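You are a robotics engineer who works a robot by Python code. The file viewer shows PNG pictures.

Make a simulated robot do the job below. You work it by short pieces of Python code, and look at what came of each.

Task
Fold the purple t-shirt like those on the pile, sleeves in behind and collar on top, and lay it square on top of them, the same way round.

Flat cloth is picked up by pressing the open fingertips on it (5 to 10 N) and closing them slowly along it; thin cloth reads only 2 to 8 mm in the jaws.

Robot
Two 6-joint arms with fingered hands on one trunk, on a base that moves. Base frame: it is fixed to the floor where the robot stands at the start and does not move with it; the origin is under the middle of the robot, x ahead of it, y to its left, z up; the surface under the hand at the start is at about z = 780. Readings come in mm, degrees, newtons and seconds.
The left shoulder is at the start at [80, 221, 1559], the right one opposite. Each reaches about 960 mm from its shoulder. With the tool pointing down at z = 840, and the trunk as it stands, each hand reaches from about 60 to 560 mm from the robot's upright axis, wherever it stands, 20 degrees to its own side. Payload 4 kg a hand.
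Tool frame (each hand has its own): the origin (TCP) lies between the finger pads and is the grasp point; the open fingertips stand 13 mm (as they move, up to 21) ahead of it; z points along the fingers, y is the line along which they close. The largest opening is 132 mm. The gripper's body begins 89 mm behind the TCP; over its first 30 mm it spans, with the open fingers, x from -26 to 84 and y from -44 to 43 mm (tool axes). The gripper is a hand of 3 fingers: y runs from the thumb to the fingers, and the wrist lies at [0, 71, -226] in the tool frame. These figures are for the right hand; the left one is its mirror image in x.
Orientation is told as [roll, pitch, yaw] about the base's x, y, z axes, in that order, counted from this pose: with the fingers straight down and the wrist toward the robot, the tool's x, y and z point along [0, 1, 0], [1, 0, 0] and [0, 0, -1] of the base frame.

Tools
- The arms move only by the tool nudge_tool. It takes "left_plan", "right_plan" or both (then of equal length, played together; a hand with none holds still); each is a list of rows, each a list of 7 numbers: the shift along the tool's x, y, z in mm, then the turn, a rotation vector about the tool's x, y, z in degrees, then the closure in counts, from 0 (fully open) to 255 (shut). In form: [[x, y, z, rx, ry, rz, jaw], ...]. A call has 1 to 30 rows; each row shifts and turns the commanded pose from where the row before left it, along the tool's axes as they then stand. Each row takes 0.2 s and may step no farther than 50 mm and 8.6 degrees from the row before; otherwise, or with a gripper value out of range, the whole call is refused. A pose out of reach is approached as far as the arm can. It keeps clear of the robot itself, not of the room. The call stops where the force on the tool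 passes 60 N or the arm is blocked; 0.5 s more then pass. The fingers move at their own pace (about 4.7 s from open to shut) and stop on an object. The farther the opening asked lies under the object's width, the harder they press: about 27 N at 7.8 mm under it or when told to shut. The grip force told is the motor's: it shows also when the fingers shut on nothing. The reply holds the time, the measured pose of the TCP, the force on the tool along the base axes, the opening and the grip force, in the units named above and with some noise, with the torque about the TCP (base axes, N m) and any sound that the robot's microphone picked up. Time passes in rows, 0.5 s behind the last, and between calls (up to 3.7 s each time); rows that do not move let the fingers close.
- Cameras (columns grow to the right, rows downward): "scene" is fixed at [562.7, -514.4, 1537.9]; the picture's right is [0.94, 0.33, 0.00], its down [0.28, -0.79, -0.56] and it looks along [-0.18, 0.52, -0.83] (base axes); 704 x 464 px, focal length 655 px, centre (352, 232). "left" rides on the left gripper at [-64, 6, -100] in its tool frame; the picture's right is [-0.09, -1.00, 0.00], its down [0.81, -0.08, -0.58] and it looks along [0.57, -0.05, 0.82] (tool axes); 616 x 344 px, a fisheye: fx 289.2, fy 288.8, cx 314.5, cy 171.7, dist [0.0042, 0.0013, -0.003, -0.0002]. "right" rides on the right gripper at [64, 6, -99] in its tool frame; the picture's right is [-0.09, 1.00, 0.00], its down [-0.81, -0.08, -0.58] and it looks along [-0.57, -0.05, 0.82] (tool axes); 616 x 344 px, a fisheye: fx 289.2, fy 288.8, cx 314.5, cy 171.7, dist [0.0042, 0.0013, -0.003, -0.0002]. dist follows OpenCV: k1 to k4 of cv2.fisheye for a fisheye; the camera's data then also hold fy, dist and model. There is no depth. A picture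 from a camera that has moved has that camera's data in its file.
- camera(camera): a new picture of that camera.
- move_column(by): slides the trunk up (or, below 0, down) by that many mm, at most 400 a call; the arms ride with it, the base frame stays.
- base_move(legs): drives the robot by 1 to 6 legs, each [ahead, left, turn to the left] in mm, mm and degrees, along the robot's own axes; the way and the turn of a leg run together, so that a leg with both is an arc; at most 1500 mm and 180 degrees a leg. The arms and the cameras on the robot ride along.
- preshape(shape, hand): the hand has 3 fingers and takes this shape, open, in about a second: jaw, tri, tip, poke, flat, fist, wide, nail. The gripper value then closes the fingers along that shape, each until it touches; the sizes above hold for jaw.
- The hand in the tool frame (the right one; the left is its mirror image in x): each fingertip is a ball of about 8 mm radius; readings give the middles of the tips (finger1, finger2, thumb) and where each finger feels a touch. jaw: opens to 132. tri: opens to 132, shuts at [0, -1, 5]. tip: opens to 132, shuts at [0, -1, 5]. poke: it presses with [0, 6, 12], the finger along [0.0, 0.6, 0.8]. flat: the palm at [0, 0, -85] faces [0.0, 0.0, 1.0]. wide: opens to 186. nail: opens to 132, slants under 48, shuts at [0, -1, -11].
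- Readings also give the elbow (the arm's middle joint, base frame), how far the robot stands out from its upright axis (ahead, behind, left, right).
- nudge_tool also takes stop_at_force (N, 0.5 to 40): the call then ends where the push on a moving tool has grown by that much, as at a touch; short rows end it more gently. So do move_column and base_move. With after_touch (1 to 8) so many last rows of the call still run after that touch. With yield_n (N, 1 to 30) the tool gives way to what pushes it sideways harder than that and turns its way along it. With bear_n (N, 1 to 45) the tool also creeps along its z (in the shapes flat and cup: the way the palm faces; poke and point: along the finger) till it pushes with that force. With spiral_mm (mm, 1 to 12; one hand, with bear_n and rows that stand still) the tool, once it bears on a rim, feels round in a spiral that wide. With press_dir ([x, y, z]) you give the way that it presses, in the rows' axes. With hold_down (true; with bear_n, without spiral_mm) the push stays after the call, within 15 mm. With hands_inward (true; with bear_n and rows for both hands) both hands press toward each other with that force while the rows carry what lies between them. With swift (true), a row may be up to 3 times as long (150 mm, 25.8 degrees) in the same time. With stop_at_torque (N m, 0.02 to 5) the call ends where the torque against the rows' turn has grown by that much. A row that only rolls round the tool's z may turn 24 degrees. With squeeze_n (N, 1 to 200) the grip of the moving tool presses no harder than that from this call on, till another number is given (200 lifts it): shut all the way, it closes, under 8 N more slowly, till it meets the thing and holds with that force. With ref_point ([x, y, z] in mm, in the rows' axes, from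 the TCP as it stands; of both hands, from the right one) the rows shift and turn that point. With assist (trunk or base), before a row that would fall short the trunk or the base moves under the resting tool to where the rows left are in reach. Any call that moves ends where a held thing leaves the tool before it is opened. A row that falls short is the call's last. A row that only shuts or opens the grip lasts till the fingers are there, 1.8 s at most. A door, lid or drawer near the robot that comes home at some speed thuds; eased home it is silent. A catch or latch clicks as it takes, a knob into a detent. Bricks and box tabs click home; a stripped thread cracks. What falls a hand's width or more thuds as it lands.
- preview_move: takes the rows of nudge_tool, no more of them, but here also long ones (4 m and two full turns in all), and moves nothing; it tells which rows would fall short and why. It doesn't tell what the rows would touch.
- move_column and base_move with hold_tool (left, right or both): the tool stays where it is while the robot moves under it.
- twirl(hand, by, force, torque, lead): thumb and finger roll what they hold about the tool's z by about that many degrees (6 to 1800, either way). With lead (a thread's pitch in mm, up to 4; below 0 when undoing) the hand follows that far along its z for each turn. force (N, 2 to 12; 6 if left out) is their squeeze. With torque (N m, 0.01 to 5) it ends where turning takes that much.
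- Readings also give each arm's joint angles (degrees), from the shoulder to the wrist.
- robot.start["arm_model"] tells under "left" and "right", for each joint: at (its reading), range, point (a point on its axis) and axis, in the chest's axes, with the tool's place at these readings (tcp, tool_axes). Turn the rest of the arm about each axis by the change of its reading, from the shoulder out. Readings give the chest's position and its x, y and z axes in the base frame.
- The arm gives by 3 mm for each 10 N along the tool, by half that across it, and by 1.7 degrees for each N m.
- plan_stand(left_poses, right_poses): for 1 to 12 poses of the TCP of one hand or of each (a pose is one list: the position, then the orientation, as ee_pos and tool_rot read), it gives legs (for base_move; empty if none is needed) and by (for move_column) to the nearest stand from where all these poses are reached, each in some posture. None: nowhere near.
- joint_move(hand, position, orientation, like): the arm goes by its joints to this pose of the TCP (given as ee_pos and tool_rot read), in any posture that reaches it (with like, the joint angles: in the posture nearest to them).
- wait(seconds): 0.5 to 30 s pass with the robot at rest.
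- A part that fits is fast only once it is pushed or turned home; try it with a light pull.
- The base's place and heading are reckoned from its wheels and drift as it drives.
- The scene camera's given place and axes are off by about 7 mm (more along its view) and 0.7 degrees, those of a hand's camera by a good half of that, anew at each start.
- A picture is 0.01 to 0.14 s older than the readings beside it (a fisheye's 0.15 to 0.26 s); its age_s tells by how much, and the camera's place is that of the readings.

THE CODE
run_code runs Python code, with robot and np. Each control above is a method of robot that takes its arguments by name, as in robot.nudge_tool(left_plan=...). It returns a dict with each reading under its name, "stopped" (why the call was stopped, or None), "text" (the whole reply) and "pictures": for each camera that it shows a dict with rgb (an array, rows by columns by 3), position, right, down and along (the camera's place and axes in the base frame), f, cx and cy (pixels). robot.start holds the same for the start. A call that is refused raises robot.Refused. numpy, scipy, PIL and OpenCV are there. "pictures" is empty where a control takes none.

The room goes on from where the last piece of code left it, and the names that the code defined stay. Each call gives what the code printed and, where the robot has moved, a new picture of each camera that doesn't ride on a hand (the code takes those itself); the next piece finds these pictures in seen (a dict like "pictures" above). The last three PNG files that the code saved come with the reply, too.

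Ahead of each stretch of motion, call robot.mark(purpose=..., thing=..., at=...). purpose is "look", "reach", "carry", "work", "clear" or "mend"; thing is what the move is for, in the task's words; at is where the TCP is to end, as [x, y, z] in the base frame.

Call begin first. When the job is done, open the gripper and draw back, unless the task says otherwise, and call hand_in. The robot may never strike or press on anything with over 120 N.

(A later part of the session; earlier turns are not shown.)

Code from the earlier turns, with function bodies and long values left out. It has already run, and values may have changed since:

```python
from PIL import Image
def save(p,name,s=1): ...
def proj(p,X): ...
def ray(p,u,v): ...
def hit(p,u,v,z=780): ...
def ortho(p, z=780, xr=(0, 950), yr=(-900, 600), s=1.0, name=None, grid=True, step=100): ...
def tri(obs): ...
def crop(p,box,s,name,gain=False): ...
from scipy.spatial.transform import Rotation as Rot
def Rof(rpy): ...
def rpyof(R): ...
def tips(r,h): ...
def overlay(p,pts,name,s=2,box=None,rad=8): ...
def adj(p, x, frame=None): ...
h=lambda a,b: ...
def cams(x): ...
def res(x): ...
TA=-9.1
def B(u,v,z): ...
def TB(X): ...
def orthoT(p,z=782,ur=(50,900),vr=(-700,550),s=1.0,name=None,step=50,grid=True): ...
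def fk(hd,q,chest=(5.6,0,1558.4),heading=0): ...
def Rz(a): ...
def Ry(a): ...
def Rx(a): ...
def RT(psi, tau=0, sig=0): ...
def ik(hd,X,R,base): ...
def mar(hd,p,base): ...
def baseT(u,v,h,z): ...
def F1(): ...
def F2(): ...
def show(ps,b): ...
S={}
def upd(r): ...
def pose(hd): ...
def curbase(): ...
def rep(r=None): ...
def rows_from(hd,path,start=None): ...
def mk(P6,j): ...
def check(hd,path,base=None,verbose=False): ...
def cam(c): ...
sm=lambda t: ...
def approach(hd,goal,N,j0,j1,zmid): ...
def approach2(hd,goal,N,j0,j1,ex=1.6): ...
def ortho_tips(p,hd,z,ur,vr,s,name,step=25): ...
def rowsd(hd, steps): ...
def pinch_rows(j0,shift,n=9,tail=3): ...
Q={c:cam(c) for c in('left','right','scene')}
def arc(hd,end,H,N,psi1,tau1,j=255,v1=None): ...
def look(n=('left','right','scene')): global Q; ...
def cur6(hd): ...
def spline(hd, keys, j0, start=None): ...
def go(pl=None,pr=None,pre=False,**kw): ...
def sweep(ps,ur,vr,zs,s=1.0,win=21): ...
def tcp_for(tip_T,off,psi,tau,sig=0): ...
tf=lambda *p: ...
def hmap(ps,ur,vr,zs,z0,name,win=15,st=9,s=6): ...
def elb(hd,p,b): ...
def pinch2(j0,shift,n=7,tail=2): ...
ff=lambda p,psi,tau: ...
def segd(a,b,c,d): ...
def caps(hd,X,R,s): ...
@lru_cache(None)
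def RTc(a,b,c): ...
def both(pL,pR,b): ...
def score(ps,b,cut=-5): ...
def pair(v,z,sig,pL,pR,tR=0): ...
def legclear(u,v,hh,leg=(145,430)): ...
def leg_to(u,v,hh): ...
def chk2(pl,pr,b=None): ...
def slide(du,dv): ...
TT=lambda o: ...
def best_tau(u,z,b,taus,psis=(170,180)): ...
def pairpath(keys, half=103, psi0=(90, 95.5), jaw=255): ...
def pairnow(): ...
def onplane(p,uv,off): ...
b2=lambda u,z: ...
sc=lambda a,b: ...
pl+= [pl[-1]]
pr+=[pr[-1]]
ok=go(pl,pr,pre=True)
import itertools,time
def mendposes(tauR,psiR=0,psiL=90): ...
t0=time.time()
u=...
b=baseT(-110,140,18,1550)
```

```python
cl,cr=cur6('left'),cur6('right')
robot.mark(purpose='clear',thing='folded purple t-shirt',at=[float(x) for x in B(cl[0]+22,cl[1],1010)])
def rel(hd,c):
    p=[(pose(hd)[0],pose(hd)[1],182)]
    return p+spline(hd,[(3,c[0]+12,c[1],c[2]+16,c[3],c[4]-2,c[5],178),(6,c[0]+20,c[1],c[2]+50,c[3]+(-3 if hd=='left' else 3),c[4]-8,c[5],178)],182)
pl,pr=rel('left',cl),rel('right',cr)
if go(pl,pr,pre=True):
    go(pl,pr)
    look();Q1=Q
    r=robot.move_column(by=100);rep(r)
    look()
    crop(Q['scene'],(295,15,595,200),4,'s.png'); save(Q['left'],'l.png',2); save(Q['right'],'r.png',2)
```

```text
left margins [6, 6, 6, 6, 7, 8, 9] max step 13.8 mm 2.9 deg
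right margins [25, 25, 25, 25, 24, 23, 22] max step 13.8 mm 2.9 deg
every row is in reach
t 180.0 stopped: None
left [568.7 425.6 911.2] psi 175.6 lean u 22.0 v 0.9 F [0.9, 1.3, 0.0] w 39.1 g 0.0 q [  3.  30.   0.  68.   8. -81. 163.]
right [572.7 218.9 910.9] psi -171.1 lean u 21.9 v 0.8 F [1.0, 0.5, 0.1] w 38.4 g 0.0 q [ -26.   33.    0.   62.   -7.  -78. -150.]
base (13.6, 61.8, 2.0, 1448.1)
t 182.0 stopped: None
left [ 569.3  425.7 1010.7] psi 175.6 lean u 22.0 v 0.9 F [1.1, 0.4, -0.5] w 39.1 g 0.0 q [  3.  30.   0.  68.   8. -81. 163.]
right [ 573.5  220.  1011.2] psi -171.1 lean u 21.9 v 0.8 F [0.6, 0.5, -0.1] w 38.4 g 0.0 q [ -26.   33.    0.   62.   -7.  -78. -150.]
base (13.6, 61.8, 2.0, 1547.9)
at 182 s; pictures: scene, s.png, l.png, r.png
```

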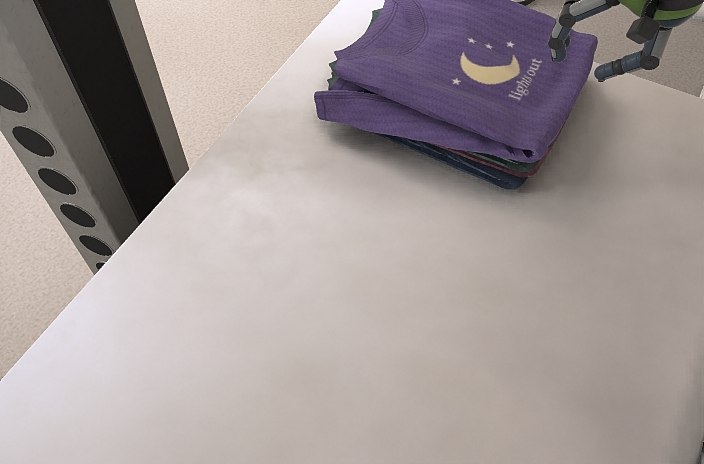

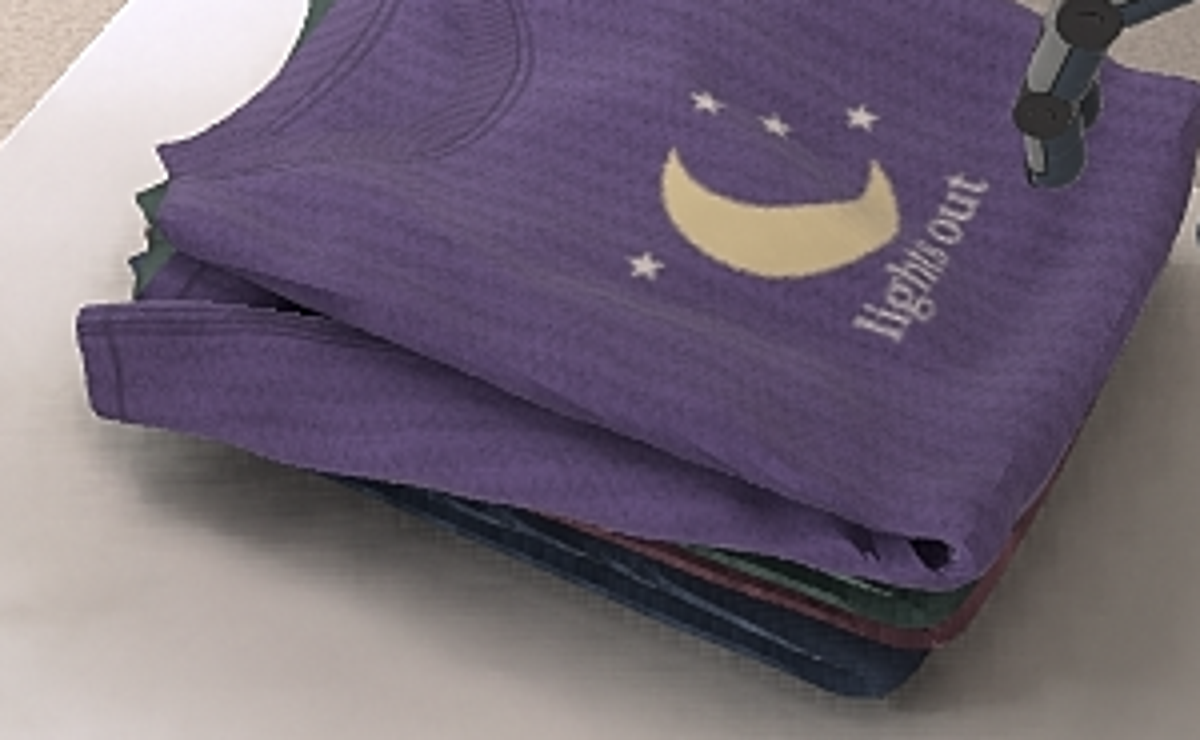

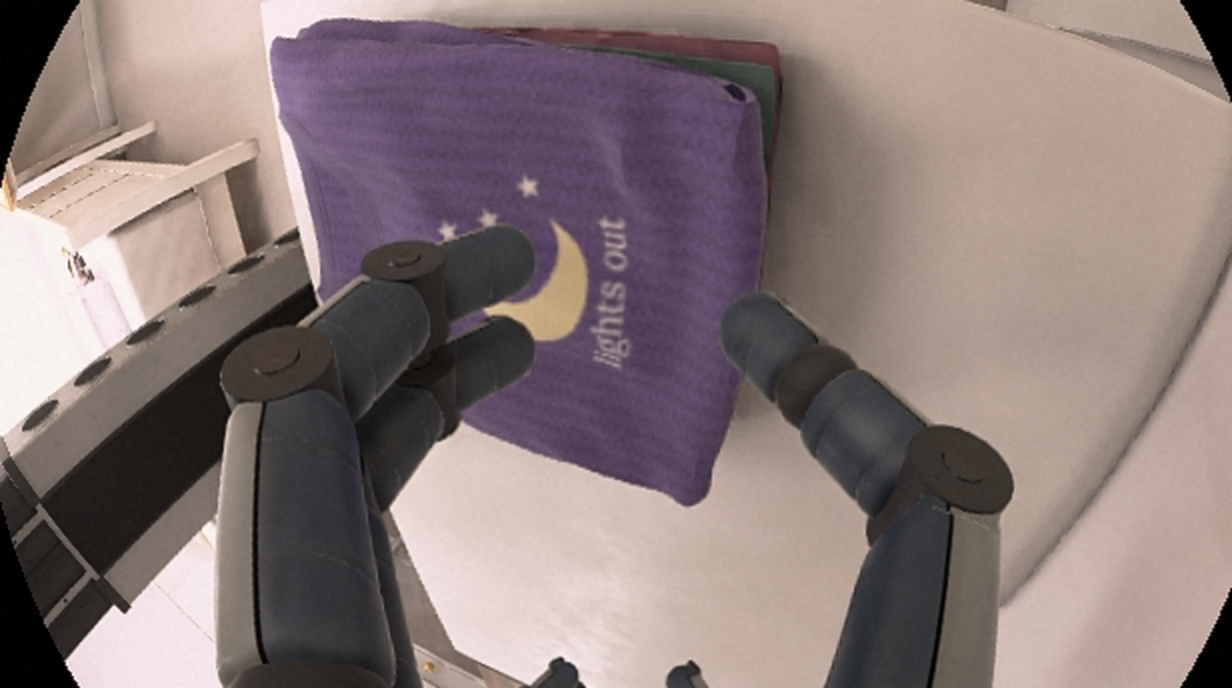

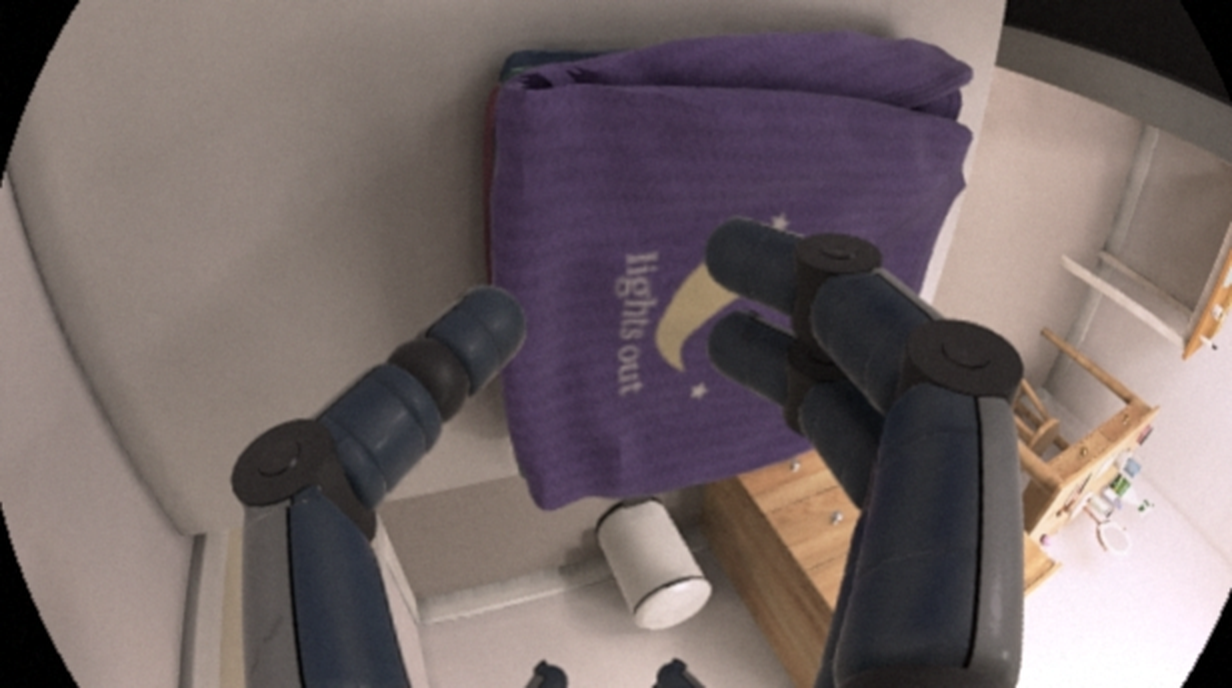

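```python
Q2=Q
a=orthoT(Q['left'],z=850,ur=(150,620),vr=(100,540),s=1.5)
b=orthoT(Q['right'],z=850,ur=(150,620),vr=(100,540),s=1.5)
I=Image.new('RGB',(a.width*2,a.height));I.paste(a,(0,0));I.paste(b,(a.width,0));I.save('lr.png')
s_,l_,r_=Q['scene'],Q['left'],Q['right']
print('star L2',TT(tri([(l_,*h(528,186)),(r_,*h(699,391))])),TB(hit(s_,*sc(861,117),861)).round(0))
print('star R',TT(tri([(s_,*sc(645,266)),(r_,*h(779,223))])))
print('moon tip L',TT(tri([(l_,*h(552,221)),(r_,*h(682,372))])))
print('l of lights',TT(tri([(l_,*h(610,367)),(r_,*h(640,254))])))
print('flap corner',TT(tri([(s_,*sc(78,308)),(r_,*h(972,72))])))
print('collar tip',TT(tri([(s_,*sc(158,147)),(r_,*h(966,186))])))
print('shoulder',TT(tri([(s_,*sc(162,225)),(r_,*h(971,134))])))
print('nose L',TT(tri([(l_,*h(757,100)),(r_,*h(545,508))])),'nose R',TT(tri([(l_,*h(700,503)),(r_,*h(500,92))])))
hmap([l_,r_],(200,600),(120,520),np.arange(800,900,2),855,'hm.png')
```

```text
star L2 (array([450., 390., 855.]), array([0.8, 0.8])) [453. 392. 861.]
star R (array([418., 271., 867.]), array([1.7, 1.7]))
moon tip L (array([464., 372., 854.]), array([0.3, 0.3]))
l of lights (array([499., 285., 856.]), array([0.2, 0.2]))
flap corner (array([244., 171., 848.]), array([3.5, 3.5]))
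collar tip (array([227., 257., 852.]), array([1.5, 1.5]))
shoulder (array([254., 212., 863.]), array([0.5, 0.5]))
nose L (array([564., 450., 868.]), array([4., 4.])) nose R (array([568., 196., 862.]), array([2.2, 2.2]))
at 182 s; pictures: lr.png
```

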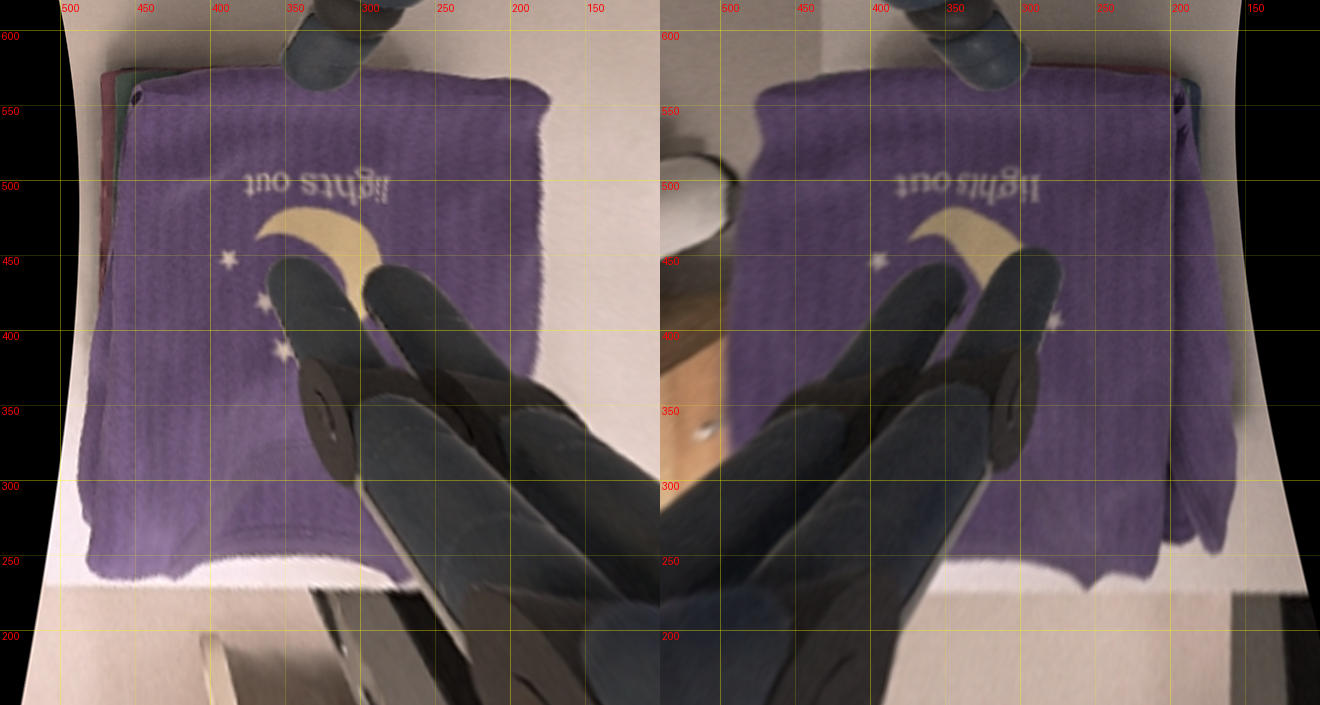

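```python
a=orthoT(Q['left'],z=0,ur=(-1500,900),vr=(-900,1500),s=0.3,step=200)
b=orthoT(Q['right'],z=0,ur=(-1500,900),vr=(-900,1500),s=0.3,step=200)
I=Image.new('RGB',(a.width*2,a.height));I.paste(a,(0,0));I.paste(b,(a.width,0));I.save('lr.png')
print(legclear(-110,140,11.1),[legclear(1-111*t,63+77*t,11.1).round(0) for t in (0,.25,.5,.75,1)])
for tR in (-42,-47): print([both(*p,baseT(-110,140,11.1,1548)) for p in mendposes(tR,5)])
```

```text
24.654511079268403 [np.float64(44.0), np.float64(27.0), np.float64(17.0), np.float64(16.0), np.float64(25.0)]
[(np.float64(32.933925647699766), np.float64(149.16269927891662), np.float64(60.28299963003914)), (np.float64(15.200570320073226), np.float64(121.05426438643354), np.float64(105.22298254790732)), (np.float64(15.200570320073226), np.float64(107.53474886393386), np.float64(50.144674523145454))]
[(np.float64(33.08076724388641), np.float64(156.22278742893104), np.float64(60.28299963003914)), (np.float64(15.200570320073226), np.float64(126.55352085001854), np.float64(112.6607161219222)), (np.float64(15.200570320073226), np.float64(105.98637807234996), np.float64(56.54121841312249))]
at 182 s; pictures: lr.png
```

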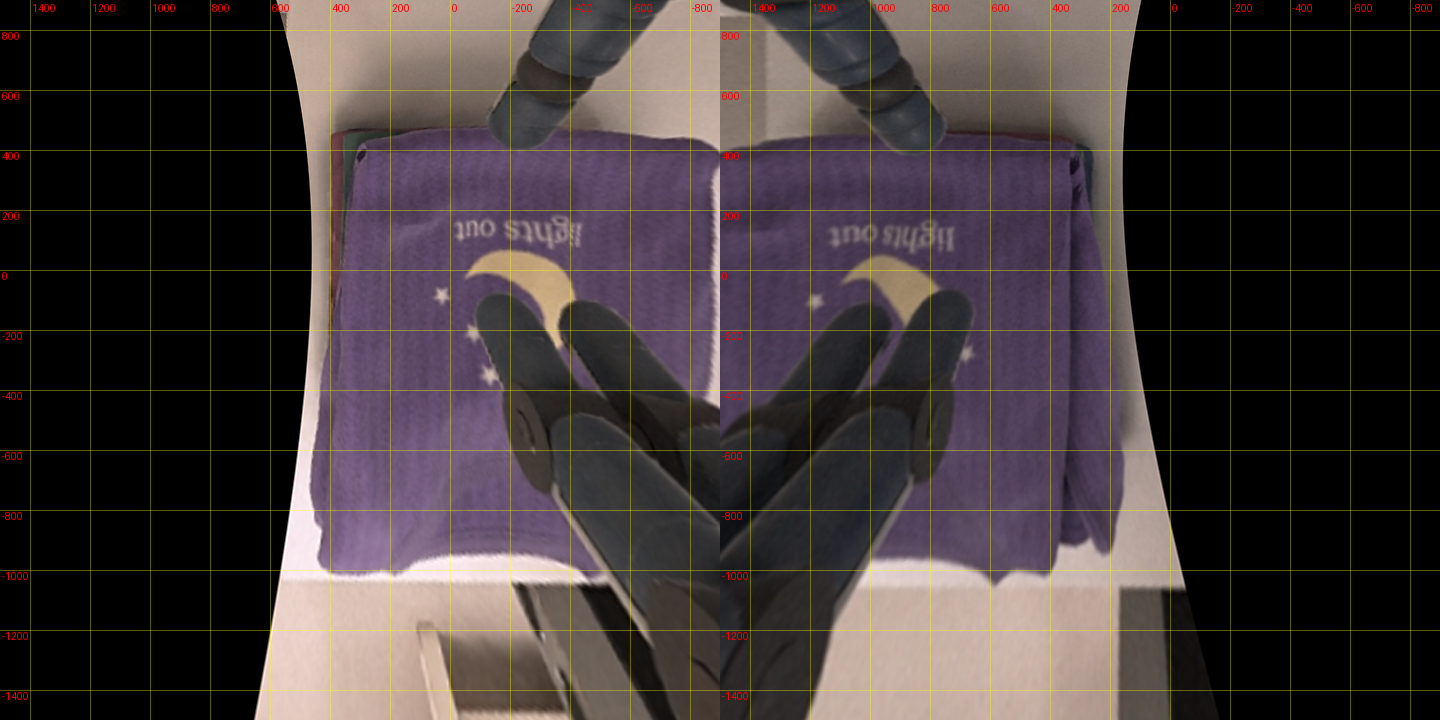

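```python
du,dv=-130,68
print([legclear(1+du*t,63+dv*t,11.1).round(0) for t in (0,.25,.5,.75,1)])
b=baseT(1+du,63+dv,11.1,1548)
print([np.round(both(*p,b)) for p in mendposes(-47,5)])
# dry run of the arms' way from the stand
cl,cr=cur6('left'),cur6('right');cl[:2]+=[du,dv];cr[:2]+=[du,dv]
kl=[(10,385,380,1005,135,14,3,175),(18,325,250,975,98,10,5,172),(24,308,212,935,90,10,5,170)]
kr=[(10,310,190,1005,258,0,0,185),(18,215,160,945,328,-28,0,195),(24,185,160,885,365,-45,0,198)]
pl=spline('left',kl,178,start=cl);pr=spline('right',kr,178,start=cr)
for hd,p in(('left',pl),('right',pr)): print(hd,[round(float(ik(hd,X,R,b)['m'])) for X,R,j in p],[ik(hd,X,R,b)['q'].round(0) for X,R,j in p[::8]], max(np.degrees(Rot.from_matrix(p[i][1].T@p[i+1][1]).magnitude()) for i in range(len(p)-1)))
chk2(pl,pr,b)
```

```text
[np.float64(44.0), np.float64(30.0), np.float64(25.0), np.float64(31.0), np.float64(46.0)]
[array([ 33., 144.,  60.]), array([ 15., 118., 113.]), array([ 15., 108.,  56.])]
left [12, 15, 18, 21, 24, 27, 28, 27, 26, 25, 24, 23, 22, 21, 20, 20, 20, 20, 20, 20, 21, 21, 22, 23] [array([   3.,   29.,   68.,  -10.,  -81., -160.]), array([  -1.,   18.,   83.,  -30.,  -89., -136.]), array([ -13.,   10.,   88.,  -44.,  -95., -112.])] 5.561772929692927
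right [15, 9, 2, -5, -4, 4, 12, 20, 29, 37, 36, 34, 33, 32, 31, 30, 30, 30, 31, 31, 31, 32, 32, 32] [array([  25.,   29.,   69.,   -4.,  -78., -157.]), array([ 21.,  -1., 107.,  25., -77., 143.]), array([ 34., -18., 115.,  22., -85.,  79.])] 10.101131414998061
arm gap [102, 106, 110, 112, 114, 115, 116, 115, 114, 113, 110, 107, 91, 76, 66, 63, 68, 77, 83, 81, 80, 80, 81, 82]
at 182 s; pictures: none, as the robot has not moved
```

```python
kl=[(10,400,420,1005,145,16,3,175),(20,335,275,985,102,10,5,172),(28,308,212,935,90,10,5,170)]
kr=[(10,330,165,1005,118,3,0,185),(20,225,140,960,45,-25,0,195),(28,185,160,885,5,-45,0,198)]
pl=spline('left',kl,178,start=cl);pr=spline('right',kr,178,start=cr)
for hd,p in(('left',pl),('right',pr)): print(hd,[round(float(ik(hd,X,R,b)['m'])) for X,R,j in p],[ik(hd,X,R,b)['q'].round(0) for X,R,j in p[::9]], max(np.degrees(Rot.from_matrix(p[i][1].T@p[i+1][1]).magnitude()) for i in range(len(p)-1)))
chk2(pl,pr,b)
```

```text
left [12, 14, 16, 18, 21, 23, 25, 28, 28, 27, 26, 25, 24, 23, 22, 21, 20, 19, 19, 19, 19, 19, 19, 20, 20, 21, 22, 23] [array([   3.,   30.,   67.,   -9.,  -81., -160.]), array([   1.,   20.,   80.,  -27.,  -88., -139.]), array([ -10.,   11.,   88.,  -43.,  -96., -114.]), array([ -19.,   10.,   81.,  -46.,  -92., -103.])] 5.1669882618551926
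right [28, 30, 27, 23, 20, 16, 13, 9, 6, 2, -2, -5, -8, -11, -13, -14, -14, -13, -11, -8, -5, 0, 4, 9, 15, 21, 26, 32] [array([  26.,   30.,   66.,  -11.,  -81., -144.]), array([  32.,    8.,   96.,  -40., -113.,  -89.]), array([  43.,   -8.,  108.,  -17., -126.,    2.]), array([ 60., -19., 100.,  -6., -83.,  68.])] 8.280701271989523
arm gap [111, 118, 121, 124, 124, 124, 123, 120, 117, 113, 107, 101, 94, 88, 82, 77, 73, 70, 68, 68, 68, 68, 68, 70, 72, 75, 80, 82]
at 182 s; pictures: none, as the robot has not moved
```

```python
best=[]
for t1,s1,t2,s2,z1 in itertools.product((-10,-20),(-5,-15),(-35,-42),(-5,-15),(990,)):
    kr=[(10,340,170,z1,130,t1,s1,185),(20,235,140,945,62,t2,s2,195),(30,185,160,885,5,-45,0,198)]
    p=spline('right',kr,178,start=cr)
    m=min(ik('right',X,R,b)['m'] for X,R,j in p);st=max(np.degrees(Rot.from_matrix(p[i][1].T@p[i+1][1]).magnitude()) for i in range(len(p)-1))
    best.append((round(float(m),1),round(float(st),1),t1,s1,t2,s2))
print(sorted(best,reverse=True))
```

```text
[(17.2, 7.6, -20, -15, -42, -15), (16.8, 7.2, -10, -15, -42, -15), (15.1, 7.4, -20, -5, -42, -15), (14.0, 7.8, -20, -15, -35, -15), (13.8, 7.7, -10, -5, -42, -15), (13.4, 6.9, -10, -15, -35, -15), (12.7, 7.6, -20, -5, -35, -15), (11.4, 7.3, -10, -5, -35, -15), (6.4, 7.6, -20, -15, -42, -5), (6.4, 7.5, -10, -15, -42, -5), (5.3, 7.4, -20, -5, -42, -5), (5.1, 7.8, -10, -5, -42, -5), (3.5, 7.8, -20, -15, -35, -5), (3.5, 7.2, -10, -15, -35, -5), (2.8, 7.6, -20, -5, -35, -5), (2.4, 7.4, -10, -5, -35, -5)]
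at 182 s; pictures: none, as the robot has not moved
```

```python
robot.mark(purpose='mend',thing='side flap of the purple t-shirt that overhangs the pile',at=[float(x) for x in B(185,160,885)])
r=robot.base_move(legs=[slide(du,dv)]);rep(r)
look();Q3=Q
kl=[(10,400,420,1005,145,16,3,175),(21,335,275,985,102,10,5,172),(30,308,212,935,90,10,5,170)]
kr=[(10,340,170,990,130,-15,-15,185),(20,235,140,945,62,-42,-15,195),(30,185,160,885,5,-45,0,198)]
pl=spline('left',kl,178);pr=spline('right',kr,178)
chk2(pl,pr)
if r['stopped'] is None and go(pl,pr,pre=True):
    go(pl,pr)
    look()
    crop(Q['scene'],(260,0,560,185),4,'s.png'); save(Q['left'],'l.png',2); save(Q['right'],'r.png',2)
```

```text
t 184.2 stopped: None
left [ 443.4  491.5 1010.5] psi 175.6 lean u 22.0 v 0.7 F [0.5, 0.6, -0.5] w 39.1 g 0.1 q [  3.  30.   0.  68.   7. -81. 163.]
right [ 447.4  285.8 1010.8] psi -171.2 lean u 21.9 v 0.7 F [1.1, 0.3, -0.1] w 38.4 g 0.0 q [ -26.   34.    0.   62.   -7.  -78. -150.]
base (-102.3, 144.5, 2.0, 1547.9)
arm gap [114, 130, 140, 149, 154, 159, 162, 162, 161, 157, 151, 145, 139, 134, 130, 127, 125, 123, 122, 122, 117, 113, 108, 104, 99, 95, 92, 88, 85, 82]
left margins [12, 14, 17, 19, 21, 24, 26, 28, 28, 27, 26, 25, 24, 23, 22, 21, 20, 19, 19, 18, 18, 18, 18, 18, 19, 19, 20, 21, 21, 23] max step 16.7 mm 4.7 deg
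right margins [28, 34, 35, 35, 35, 35, 35, 34, 32, 30, 28, 25, 23, 20, 18, 17, 16, 16, 16, 17, 18, 19, 20, 21, 23, 24, 26, 27, 29, 32] max step 19.1 mm 7.2 deg
every row is in reach
t 191.5 stopped: None
left [307.1 211.9 935. ] psi 90.8 lean u 10.2 v 4.9 F [0.7, 0.0, -0.5] w 42.6 g 0.1 q [-19.   9.   0.  82.  46. -92. 103.]
right [184.1 159.  886.1] psi 7.1 lean u -44.9 v -0.3 F [-1.7, -0.6, 0.3] w 30.4 g 0.2 q [-61. -19.   0. 101.  -6. -84.  69.]
base (-102.3, 144.5, 2.0, 1547.9)
at 191 s; pictures: scene, s.png, l.png, r.png
```

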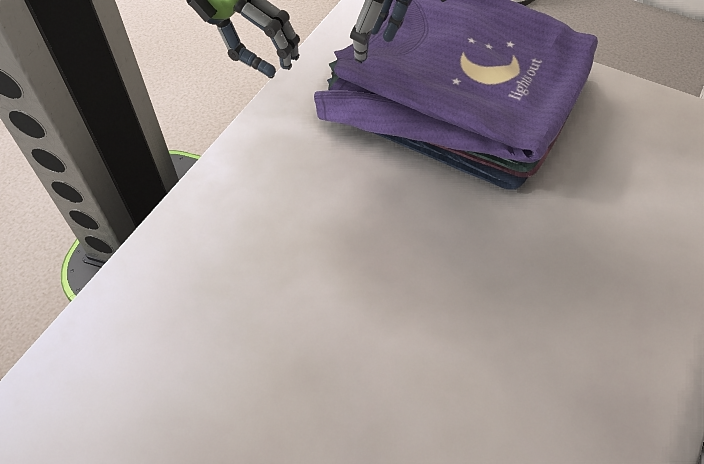

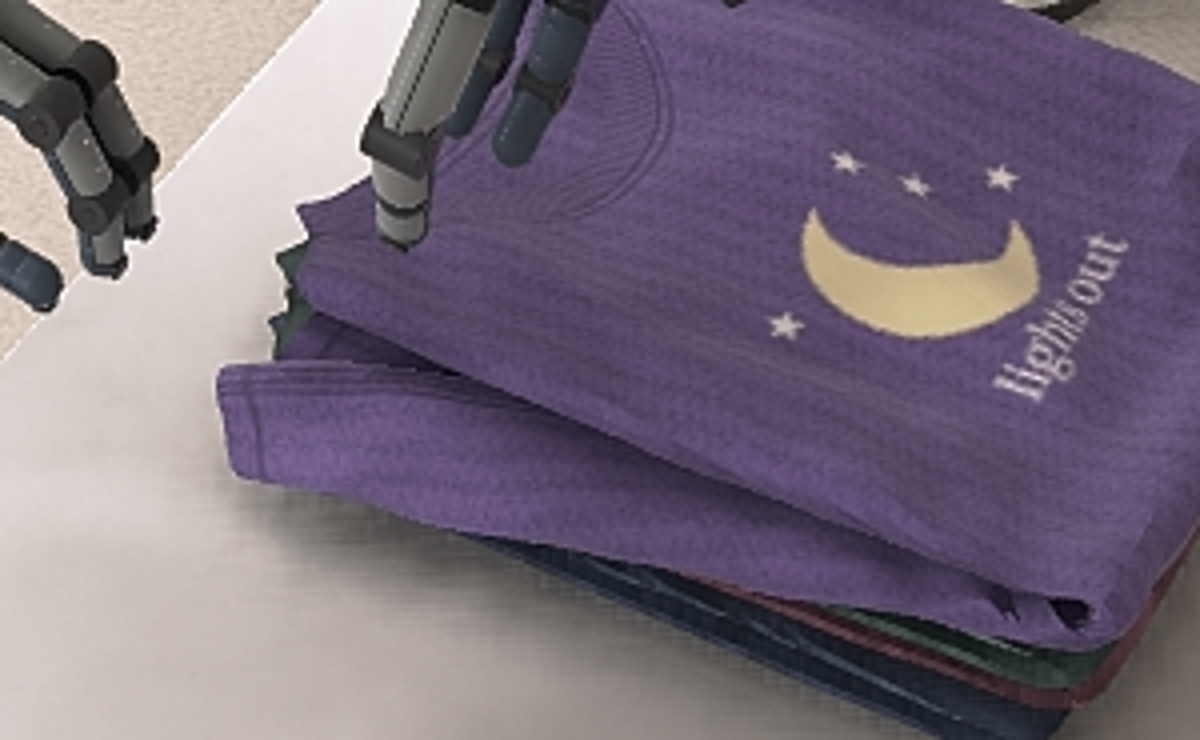

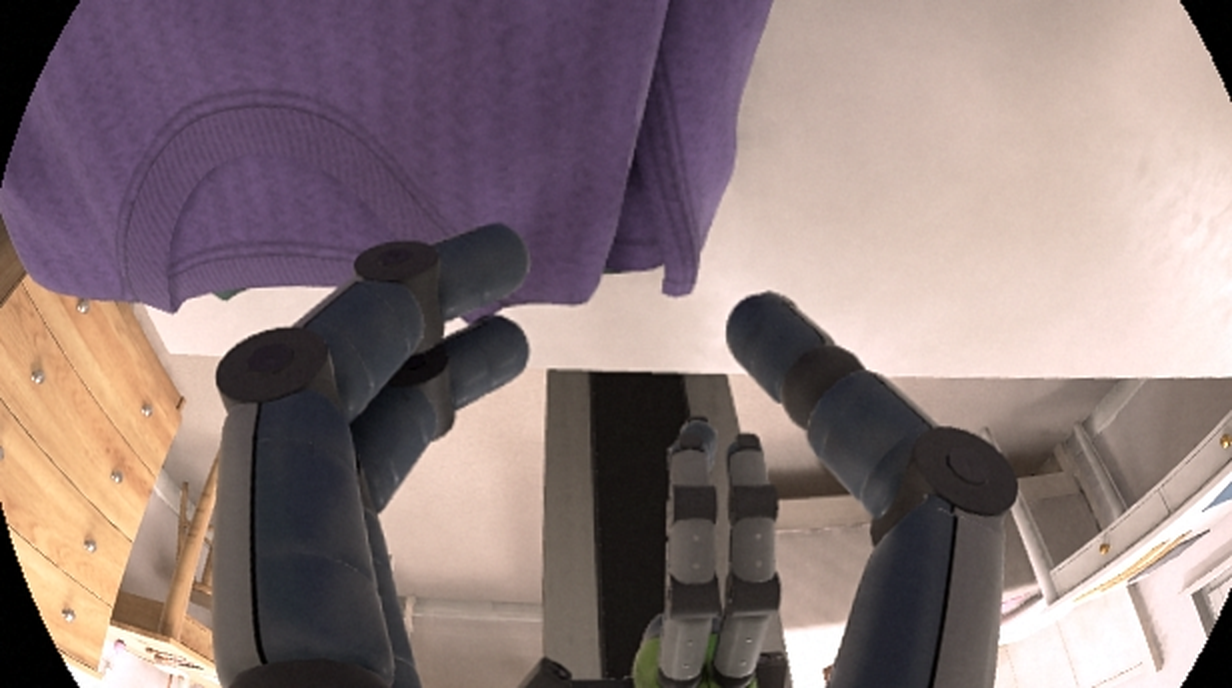

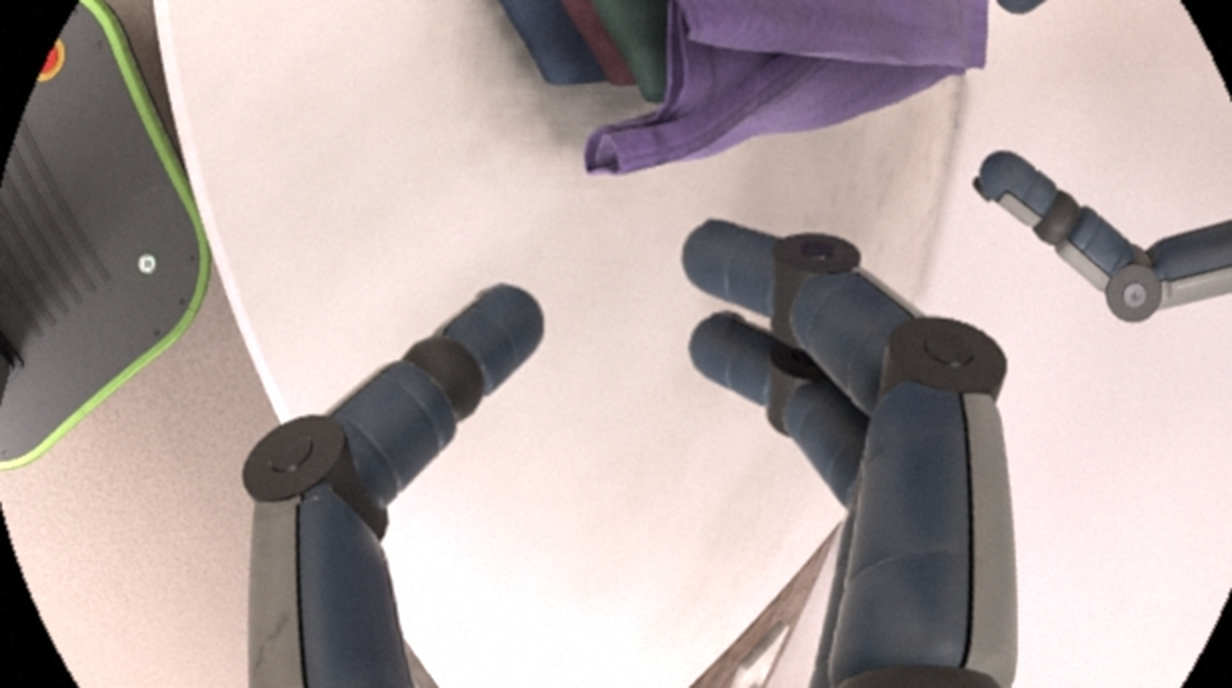

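```python
Q4=Q;s_,l_,r_=Q['scene'],Q['left'],Q['right']
crop(r_,(250,0,510,110),5,'r.png',(20,200))
crop(l_,(260,0,400,170),6,'l.png',(20,200))
crop(s_,(305,45,425,140),9,'s.png',(20,200))
for hd in('left','right'): print(hd,[TB(t).round(0) for t in tips(S,hd)],TB(Q[hd]['position']).round(0))
```

```text
left [array([318., 240., 925.]), array([294., 241., 930.]), array([307., 181., 933.])] [ 390.  227. 1021.]
right [array([203., 173., 898.]), array([204., 149., 900.]), array([169., 158., 866.])] [113. 225. 961.]
at 191 s; pictures: r.png, l.png, s.png
```

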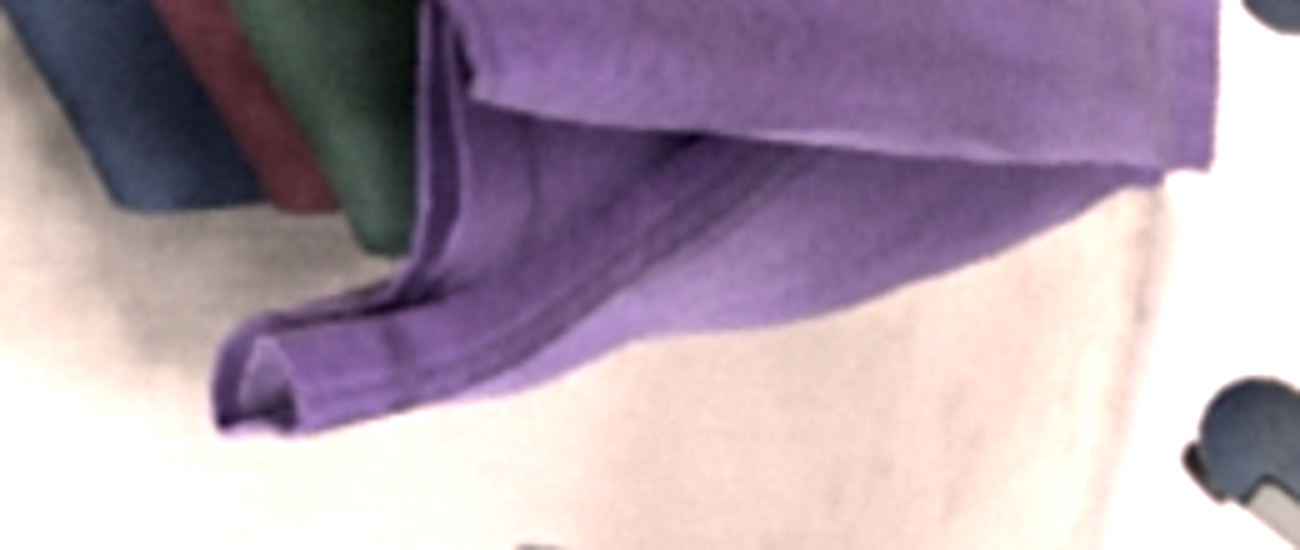

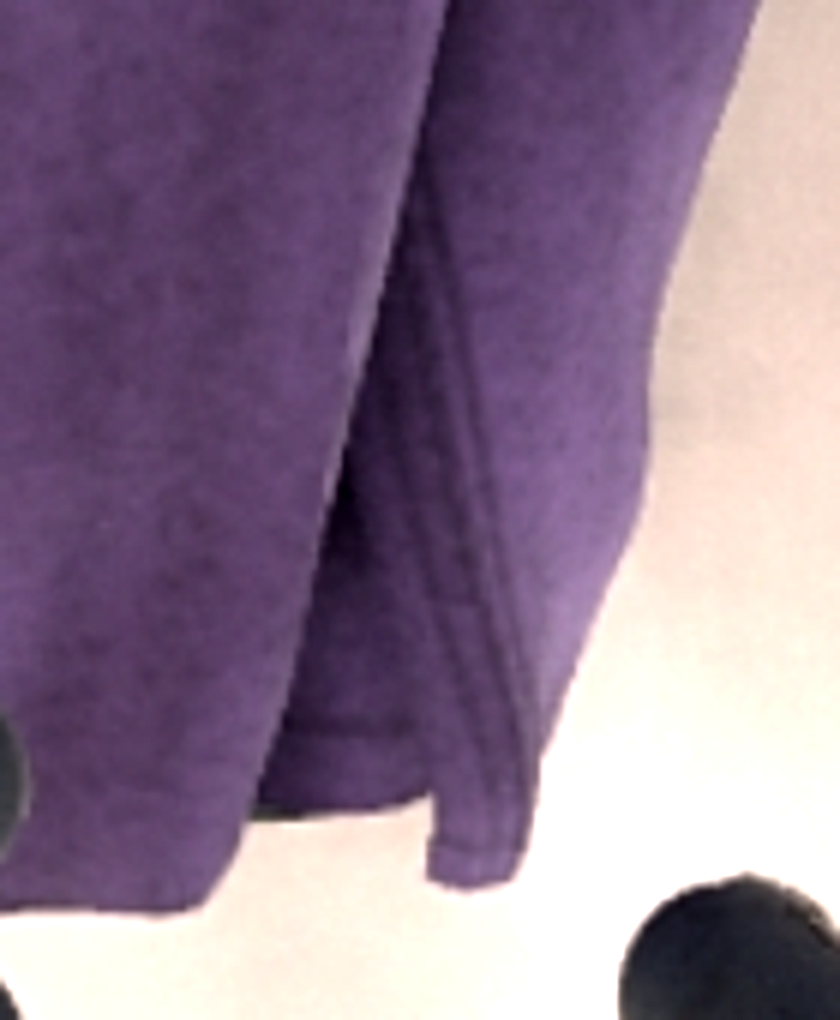

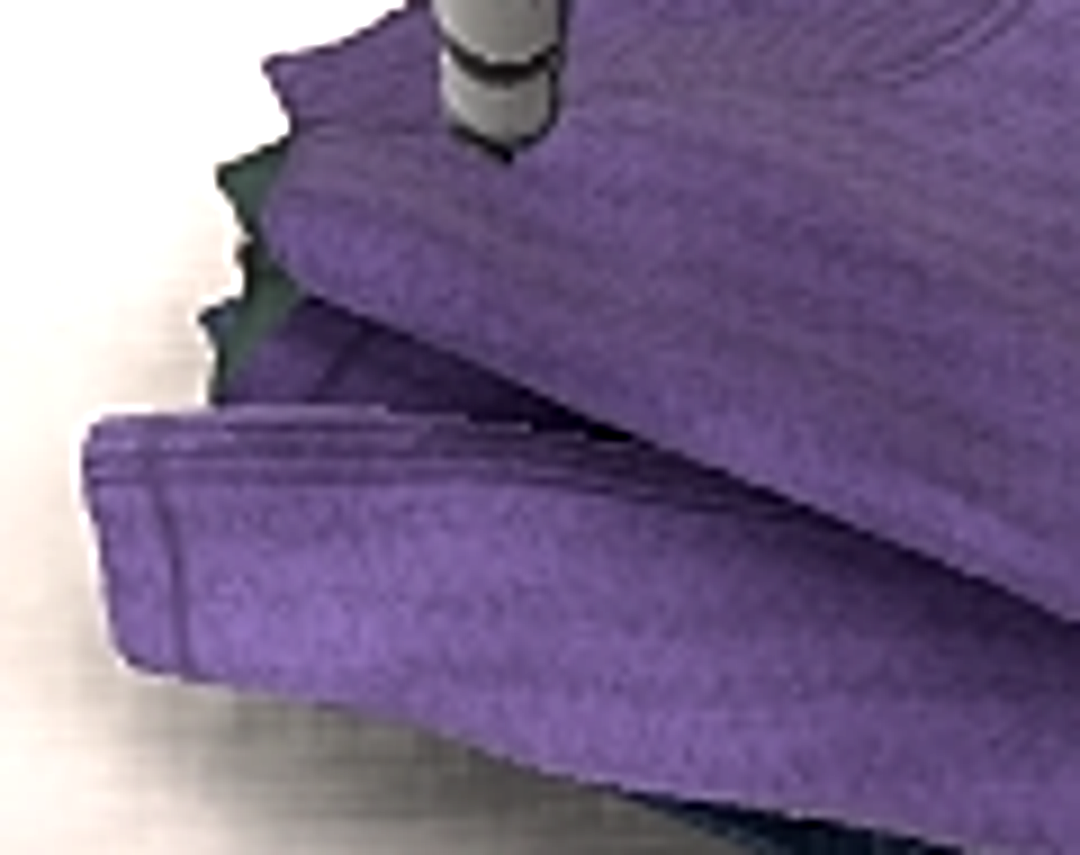

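```python
rc=lambda a,b:(250+a/5-.4,b/5-.4); lc=lambda a,b:(260+a/6-.42,b/6-.42); sc2=lambda a,b:(305+a/9-.44,45+b/9-.44)
print('loop inner',TT(tri([(r_,*rc(275,338)),(l_,*lc(430,878))])))
print('loop top',TT(tri([(r_,*rc(300,400)),(l_,*lc(475,888))])))
print('loop outer',TT(tri([(r_,*rc(295,432)),(l_,*lc(518,878))])))
print('shoulder corner',TT(tri([(r_,*rc(478,98)),(l_,*lc(200,908))])))
print('green corner',TB(hit(r_,*rc(368,250),820)).round(0),'blue corner',TB(hit(r_,*rc(120,205),785)).round(0))
# hem end's cross-section, on planes of u
def onu(p,px,u):
    d=Rz(-TA)@ray(p,*px);o=TB(p['position']);return (o+d*(u-o[0])/d[0]).round(0)
for nm,px in [('inner',(275,338)),('top',(300,400)),('outer',(295,432)),('outer low',(220,425)),('bottom',(235,335)),('bottom2',(300,310)),('pile edge low ply',(412,270)),('upper ply',(465,200))]:
    print(nm,[onu(r_,rc(*px),u) for u in (235,245,255)])
for nm,px in [('top',(88,425)),('seam',(85,460)),('bottom',(125,665)),('shoulder',(265,225))]:
    print(nm,[onu(s_,sc2(*px),u) if 0 else TB(hit(s_,*sc2(*px),z)).round(0) for z in (815,830,845,860)])
# frame offset of the scene camera from the hands' tips
for hd in('left','right'):
    for t in tips(S,hd): print(hd,np.round(proj(s_,t),1))
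hmap([l_,Q3['right']],(220,420),(130,330),np.arange(810,890,2),855,'hm.png')
```

```text
loop inner (array([232., 182., 832.]), array([0.6, 0.6]))
loop top (array([233., 175., 835.]), array([1.4, 1.4]))
loop outer (array([234., 169., 833.]), array([0.6, 0.6]))
shoulder corner (array([244., 214., 854.]), array([2.3, 2.3]))
green corner [262. 187. 820.] blue corner [245. 193. 785.]
inner [array([235., 180., 829.]), array([245., 177., 819.]), array([255., 173., 808.])]
top [array([235., 173., 834.]), array([245., 169., 823.]), array([255., 165., 813.])]
outer [array([235., 169., 833.]), array([245., 164., 822.]), array([255., 159., 812.])]
outer low [array([235., 166., 818.]), array([245., 162., 806.]), array([255., 157., 795.])]
bottom [array([235., 180., 822.]), array([245., 176., 810.]), array([255., 172., 799.])]
bottom2 [array([235., 185., 834.]), array([245., 182., 824.]), array([255., 178., 813.])]
pile edge low ply [array([235., 192., 852.]), array([245., 190., 843.]), array([255., 187., 834.])]
upper ply [array([235., 201., 860.]), array([245., 200., 851.]), array([255., 198., 843.])]
top [array([222., 203., 815.]), array([231., 190., 830.]), array([239., 177., 845.]), array([248., 164., 860.])]
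seam [array([226., 196., 815.]), array([234., 183., 830.]), array([243., 170., 845.]), array([252., 157., 860.])]
bottom [array([256., 158., 815.]), array([264., 146., 830.]), array([271., 134., 845.]), array([279., 122., 860.])]
shoulder [array([224., 259., 815.]), array([232., 245., 830.]), array([241., 231., 845.]), array([250., 217., 860.])]
left [384.8  39.3]
left [369.7  30.9]
left [356.4  58.1]
right [288.7  56.7]
right [279.9  66.5]
right [264.8  72.5]
at 191 s; pictures: hm.png
```

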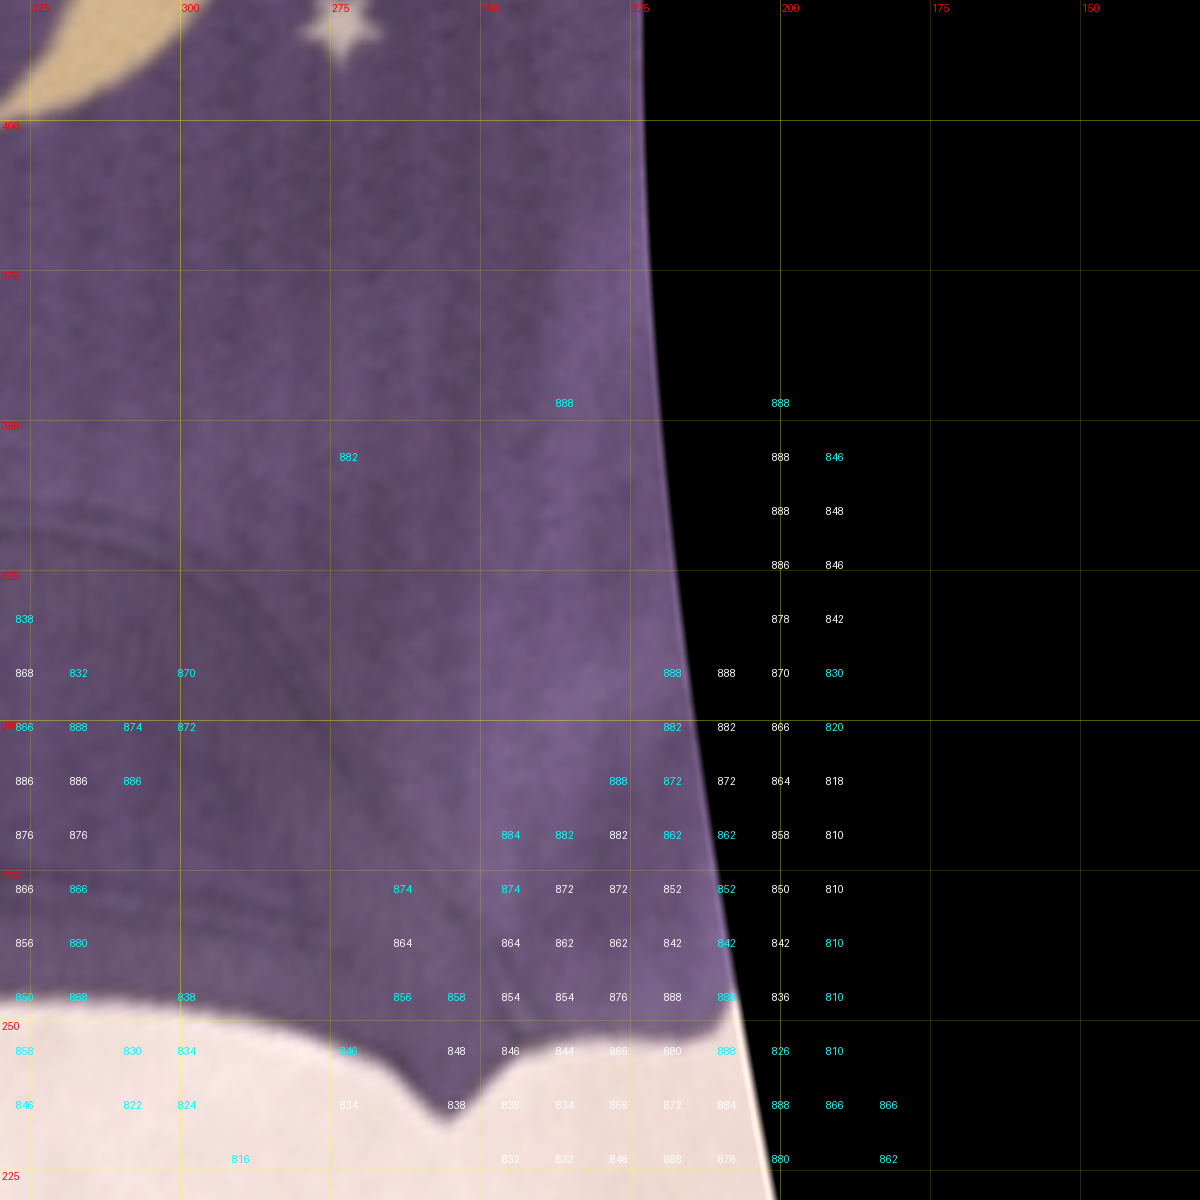

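```python
H=hmap([Q3['left'],Q3['right']],(220,420),(150,350),np.arange(810,890,2),855,'hm.png')
save(Q3['left'],'l.png',2); save(Q3['right'],'r.png',2)
ortho_tips(l_,'left',862,(200,400),(120,320),4,'o.png')
```

```text
at 191 s; pictures: l.png, r.png, o.png
```

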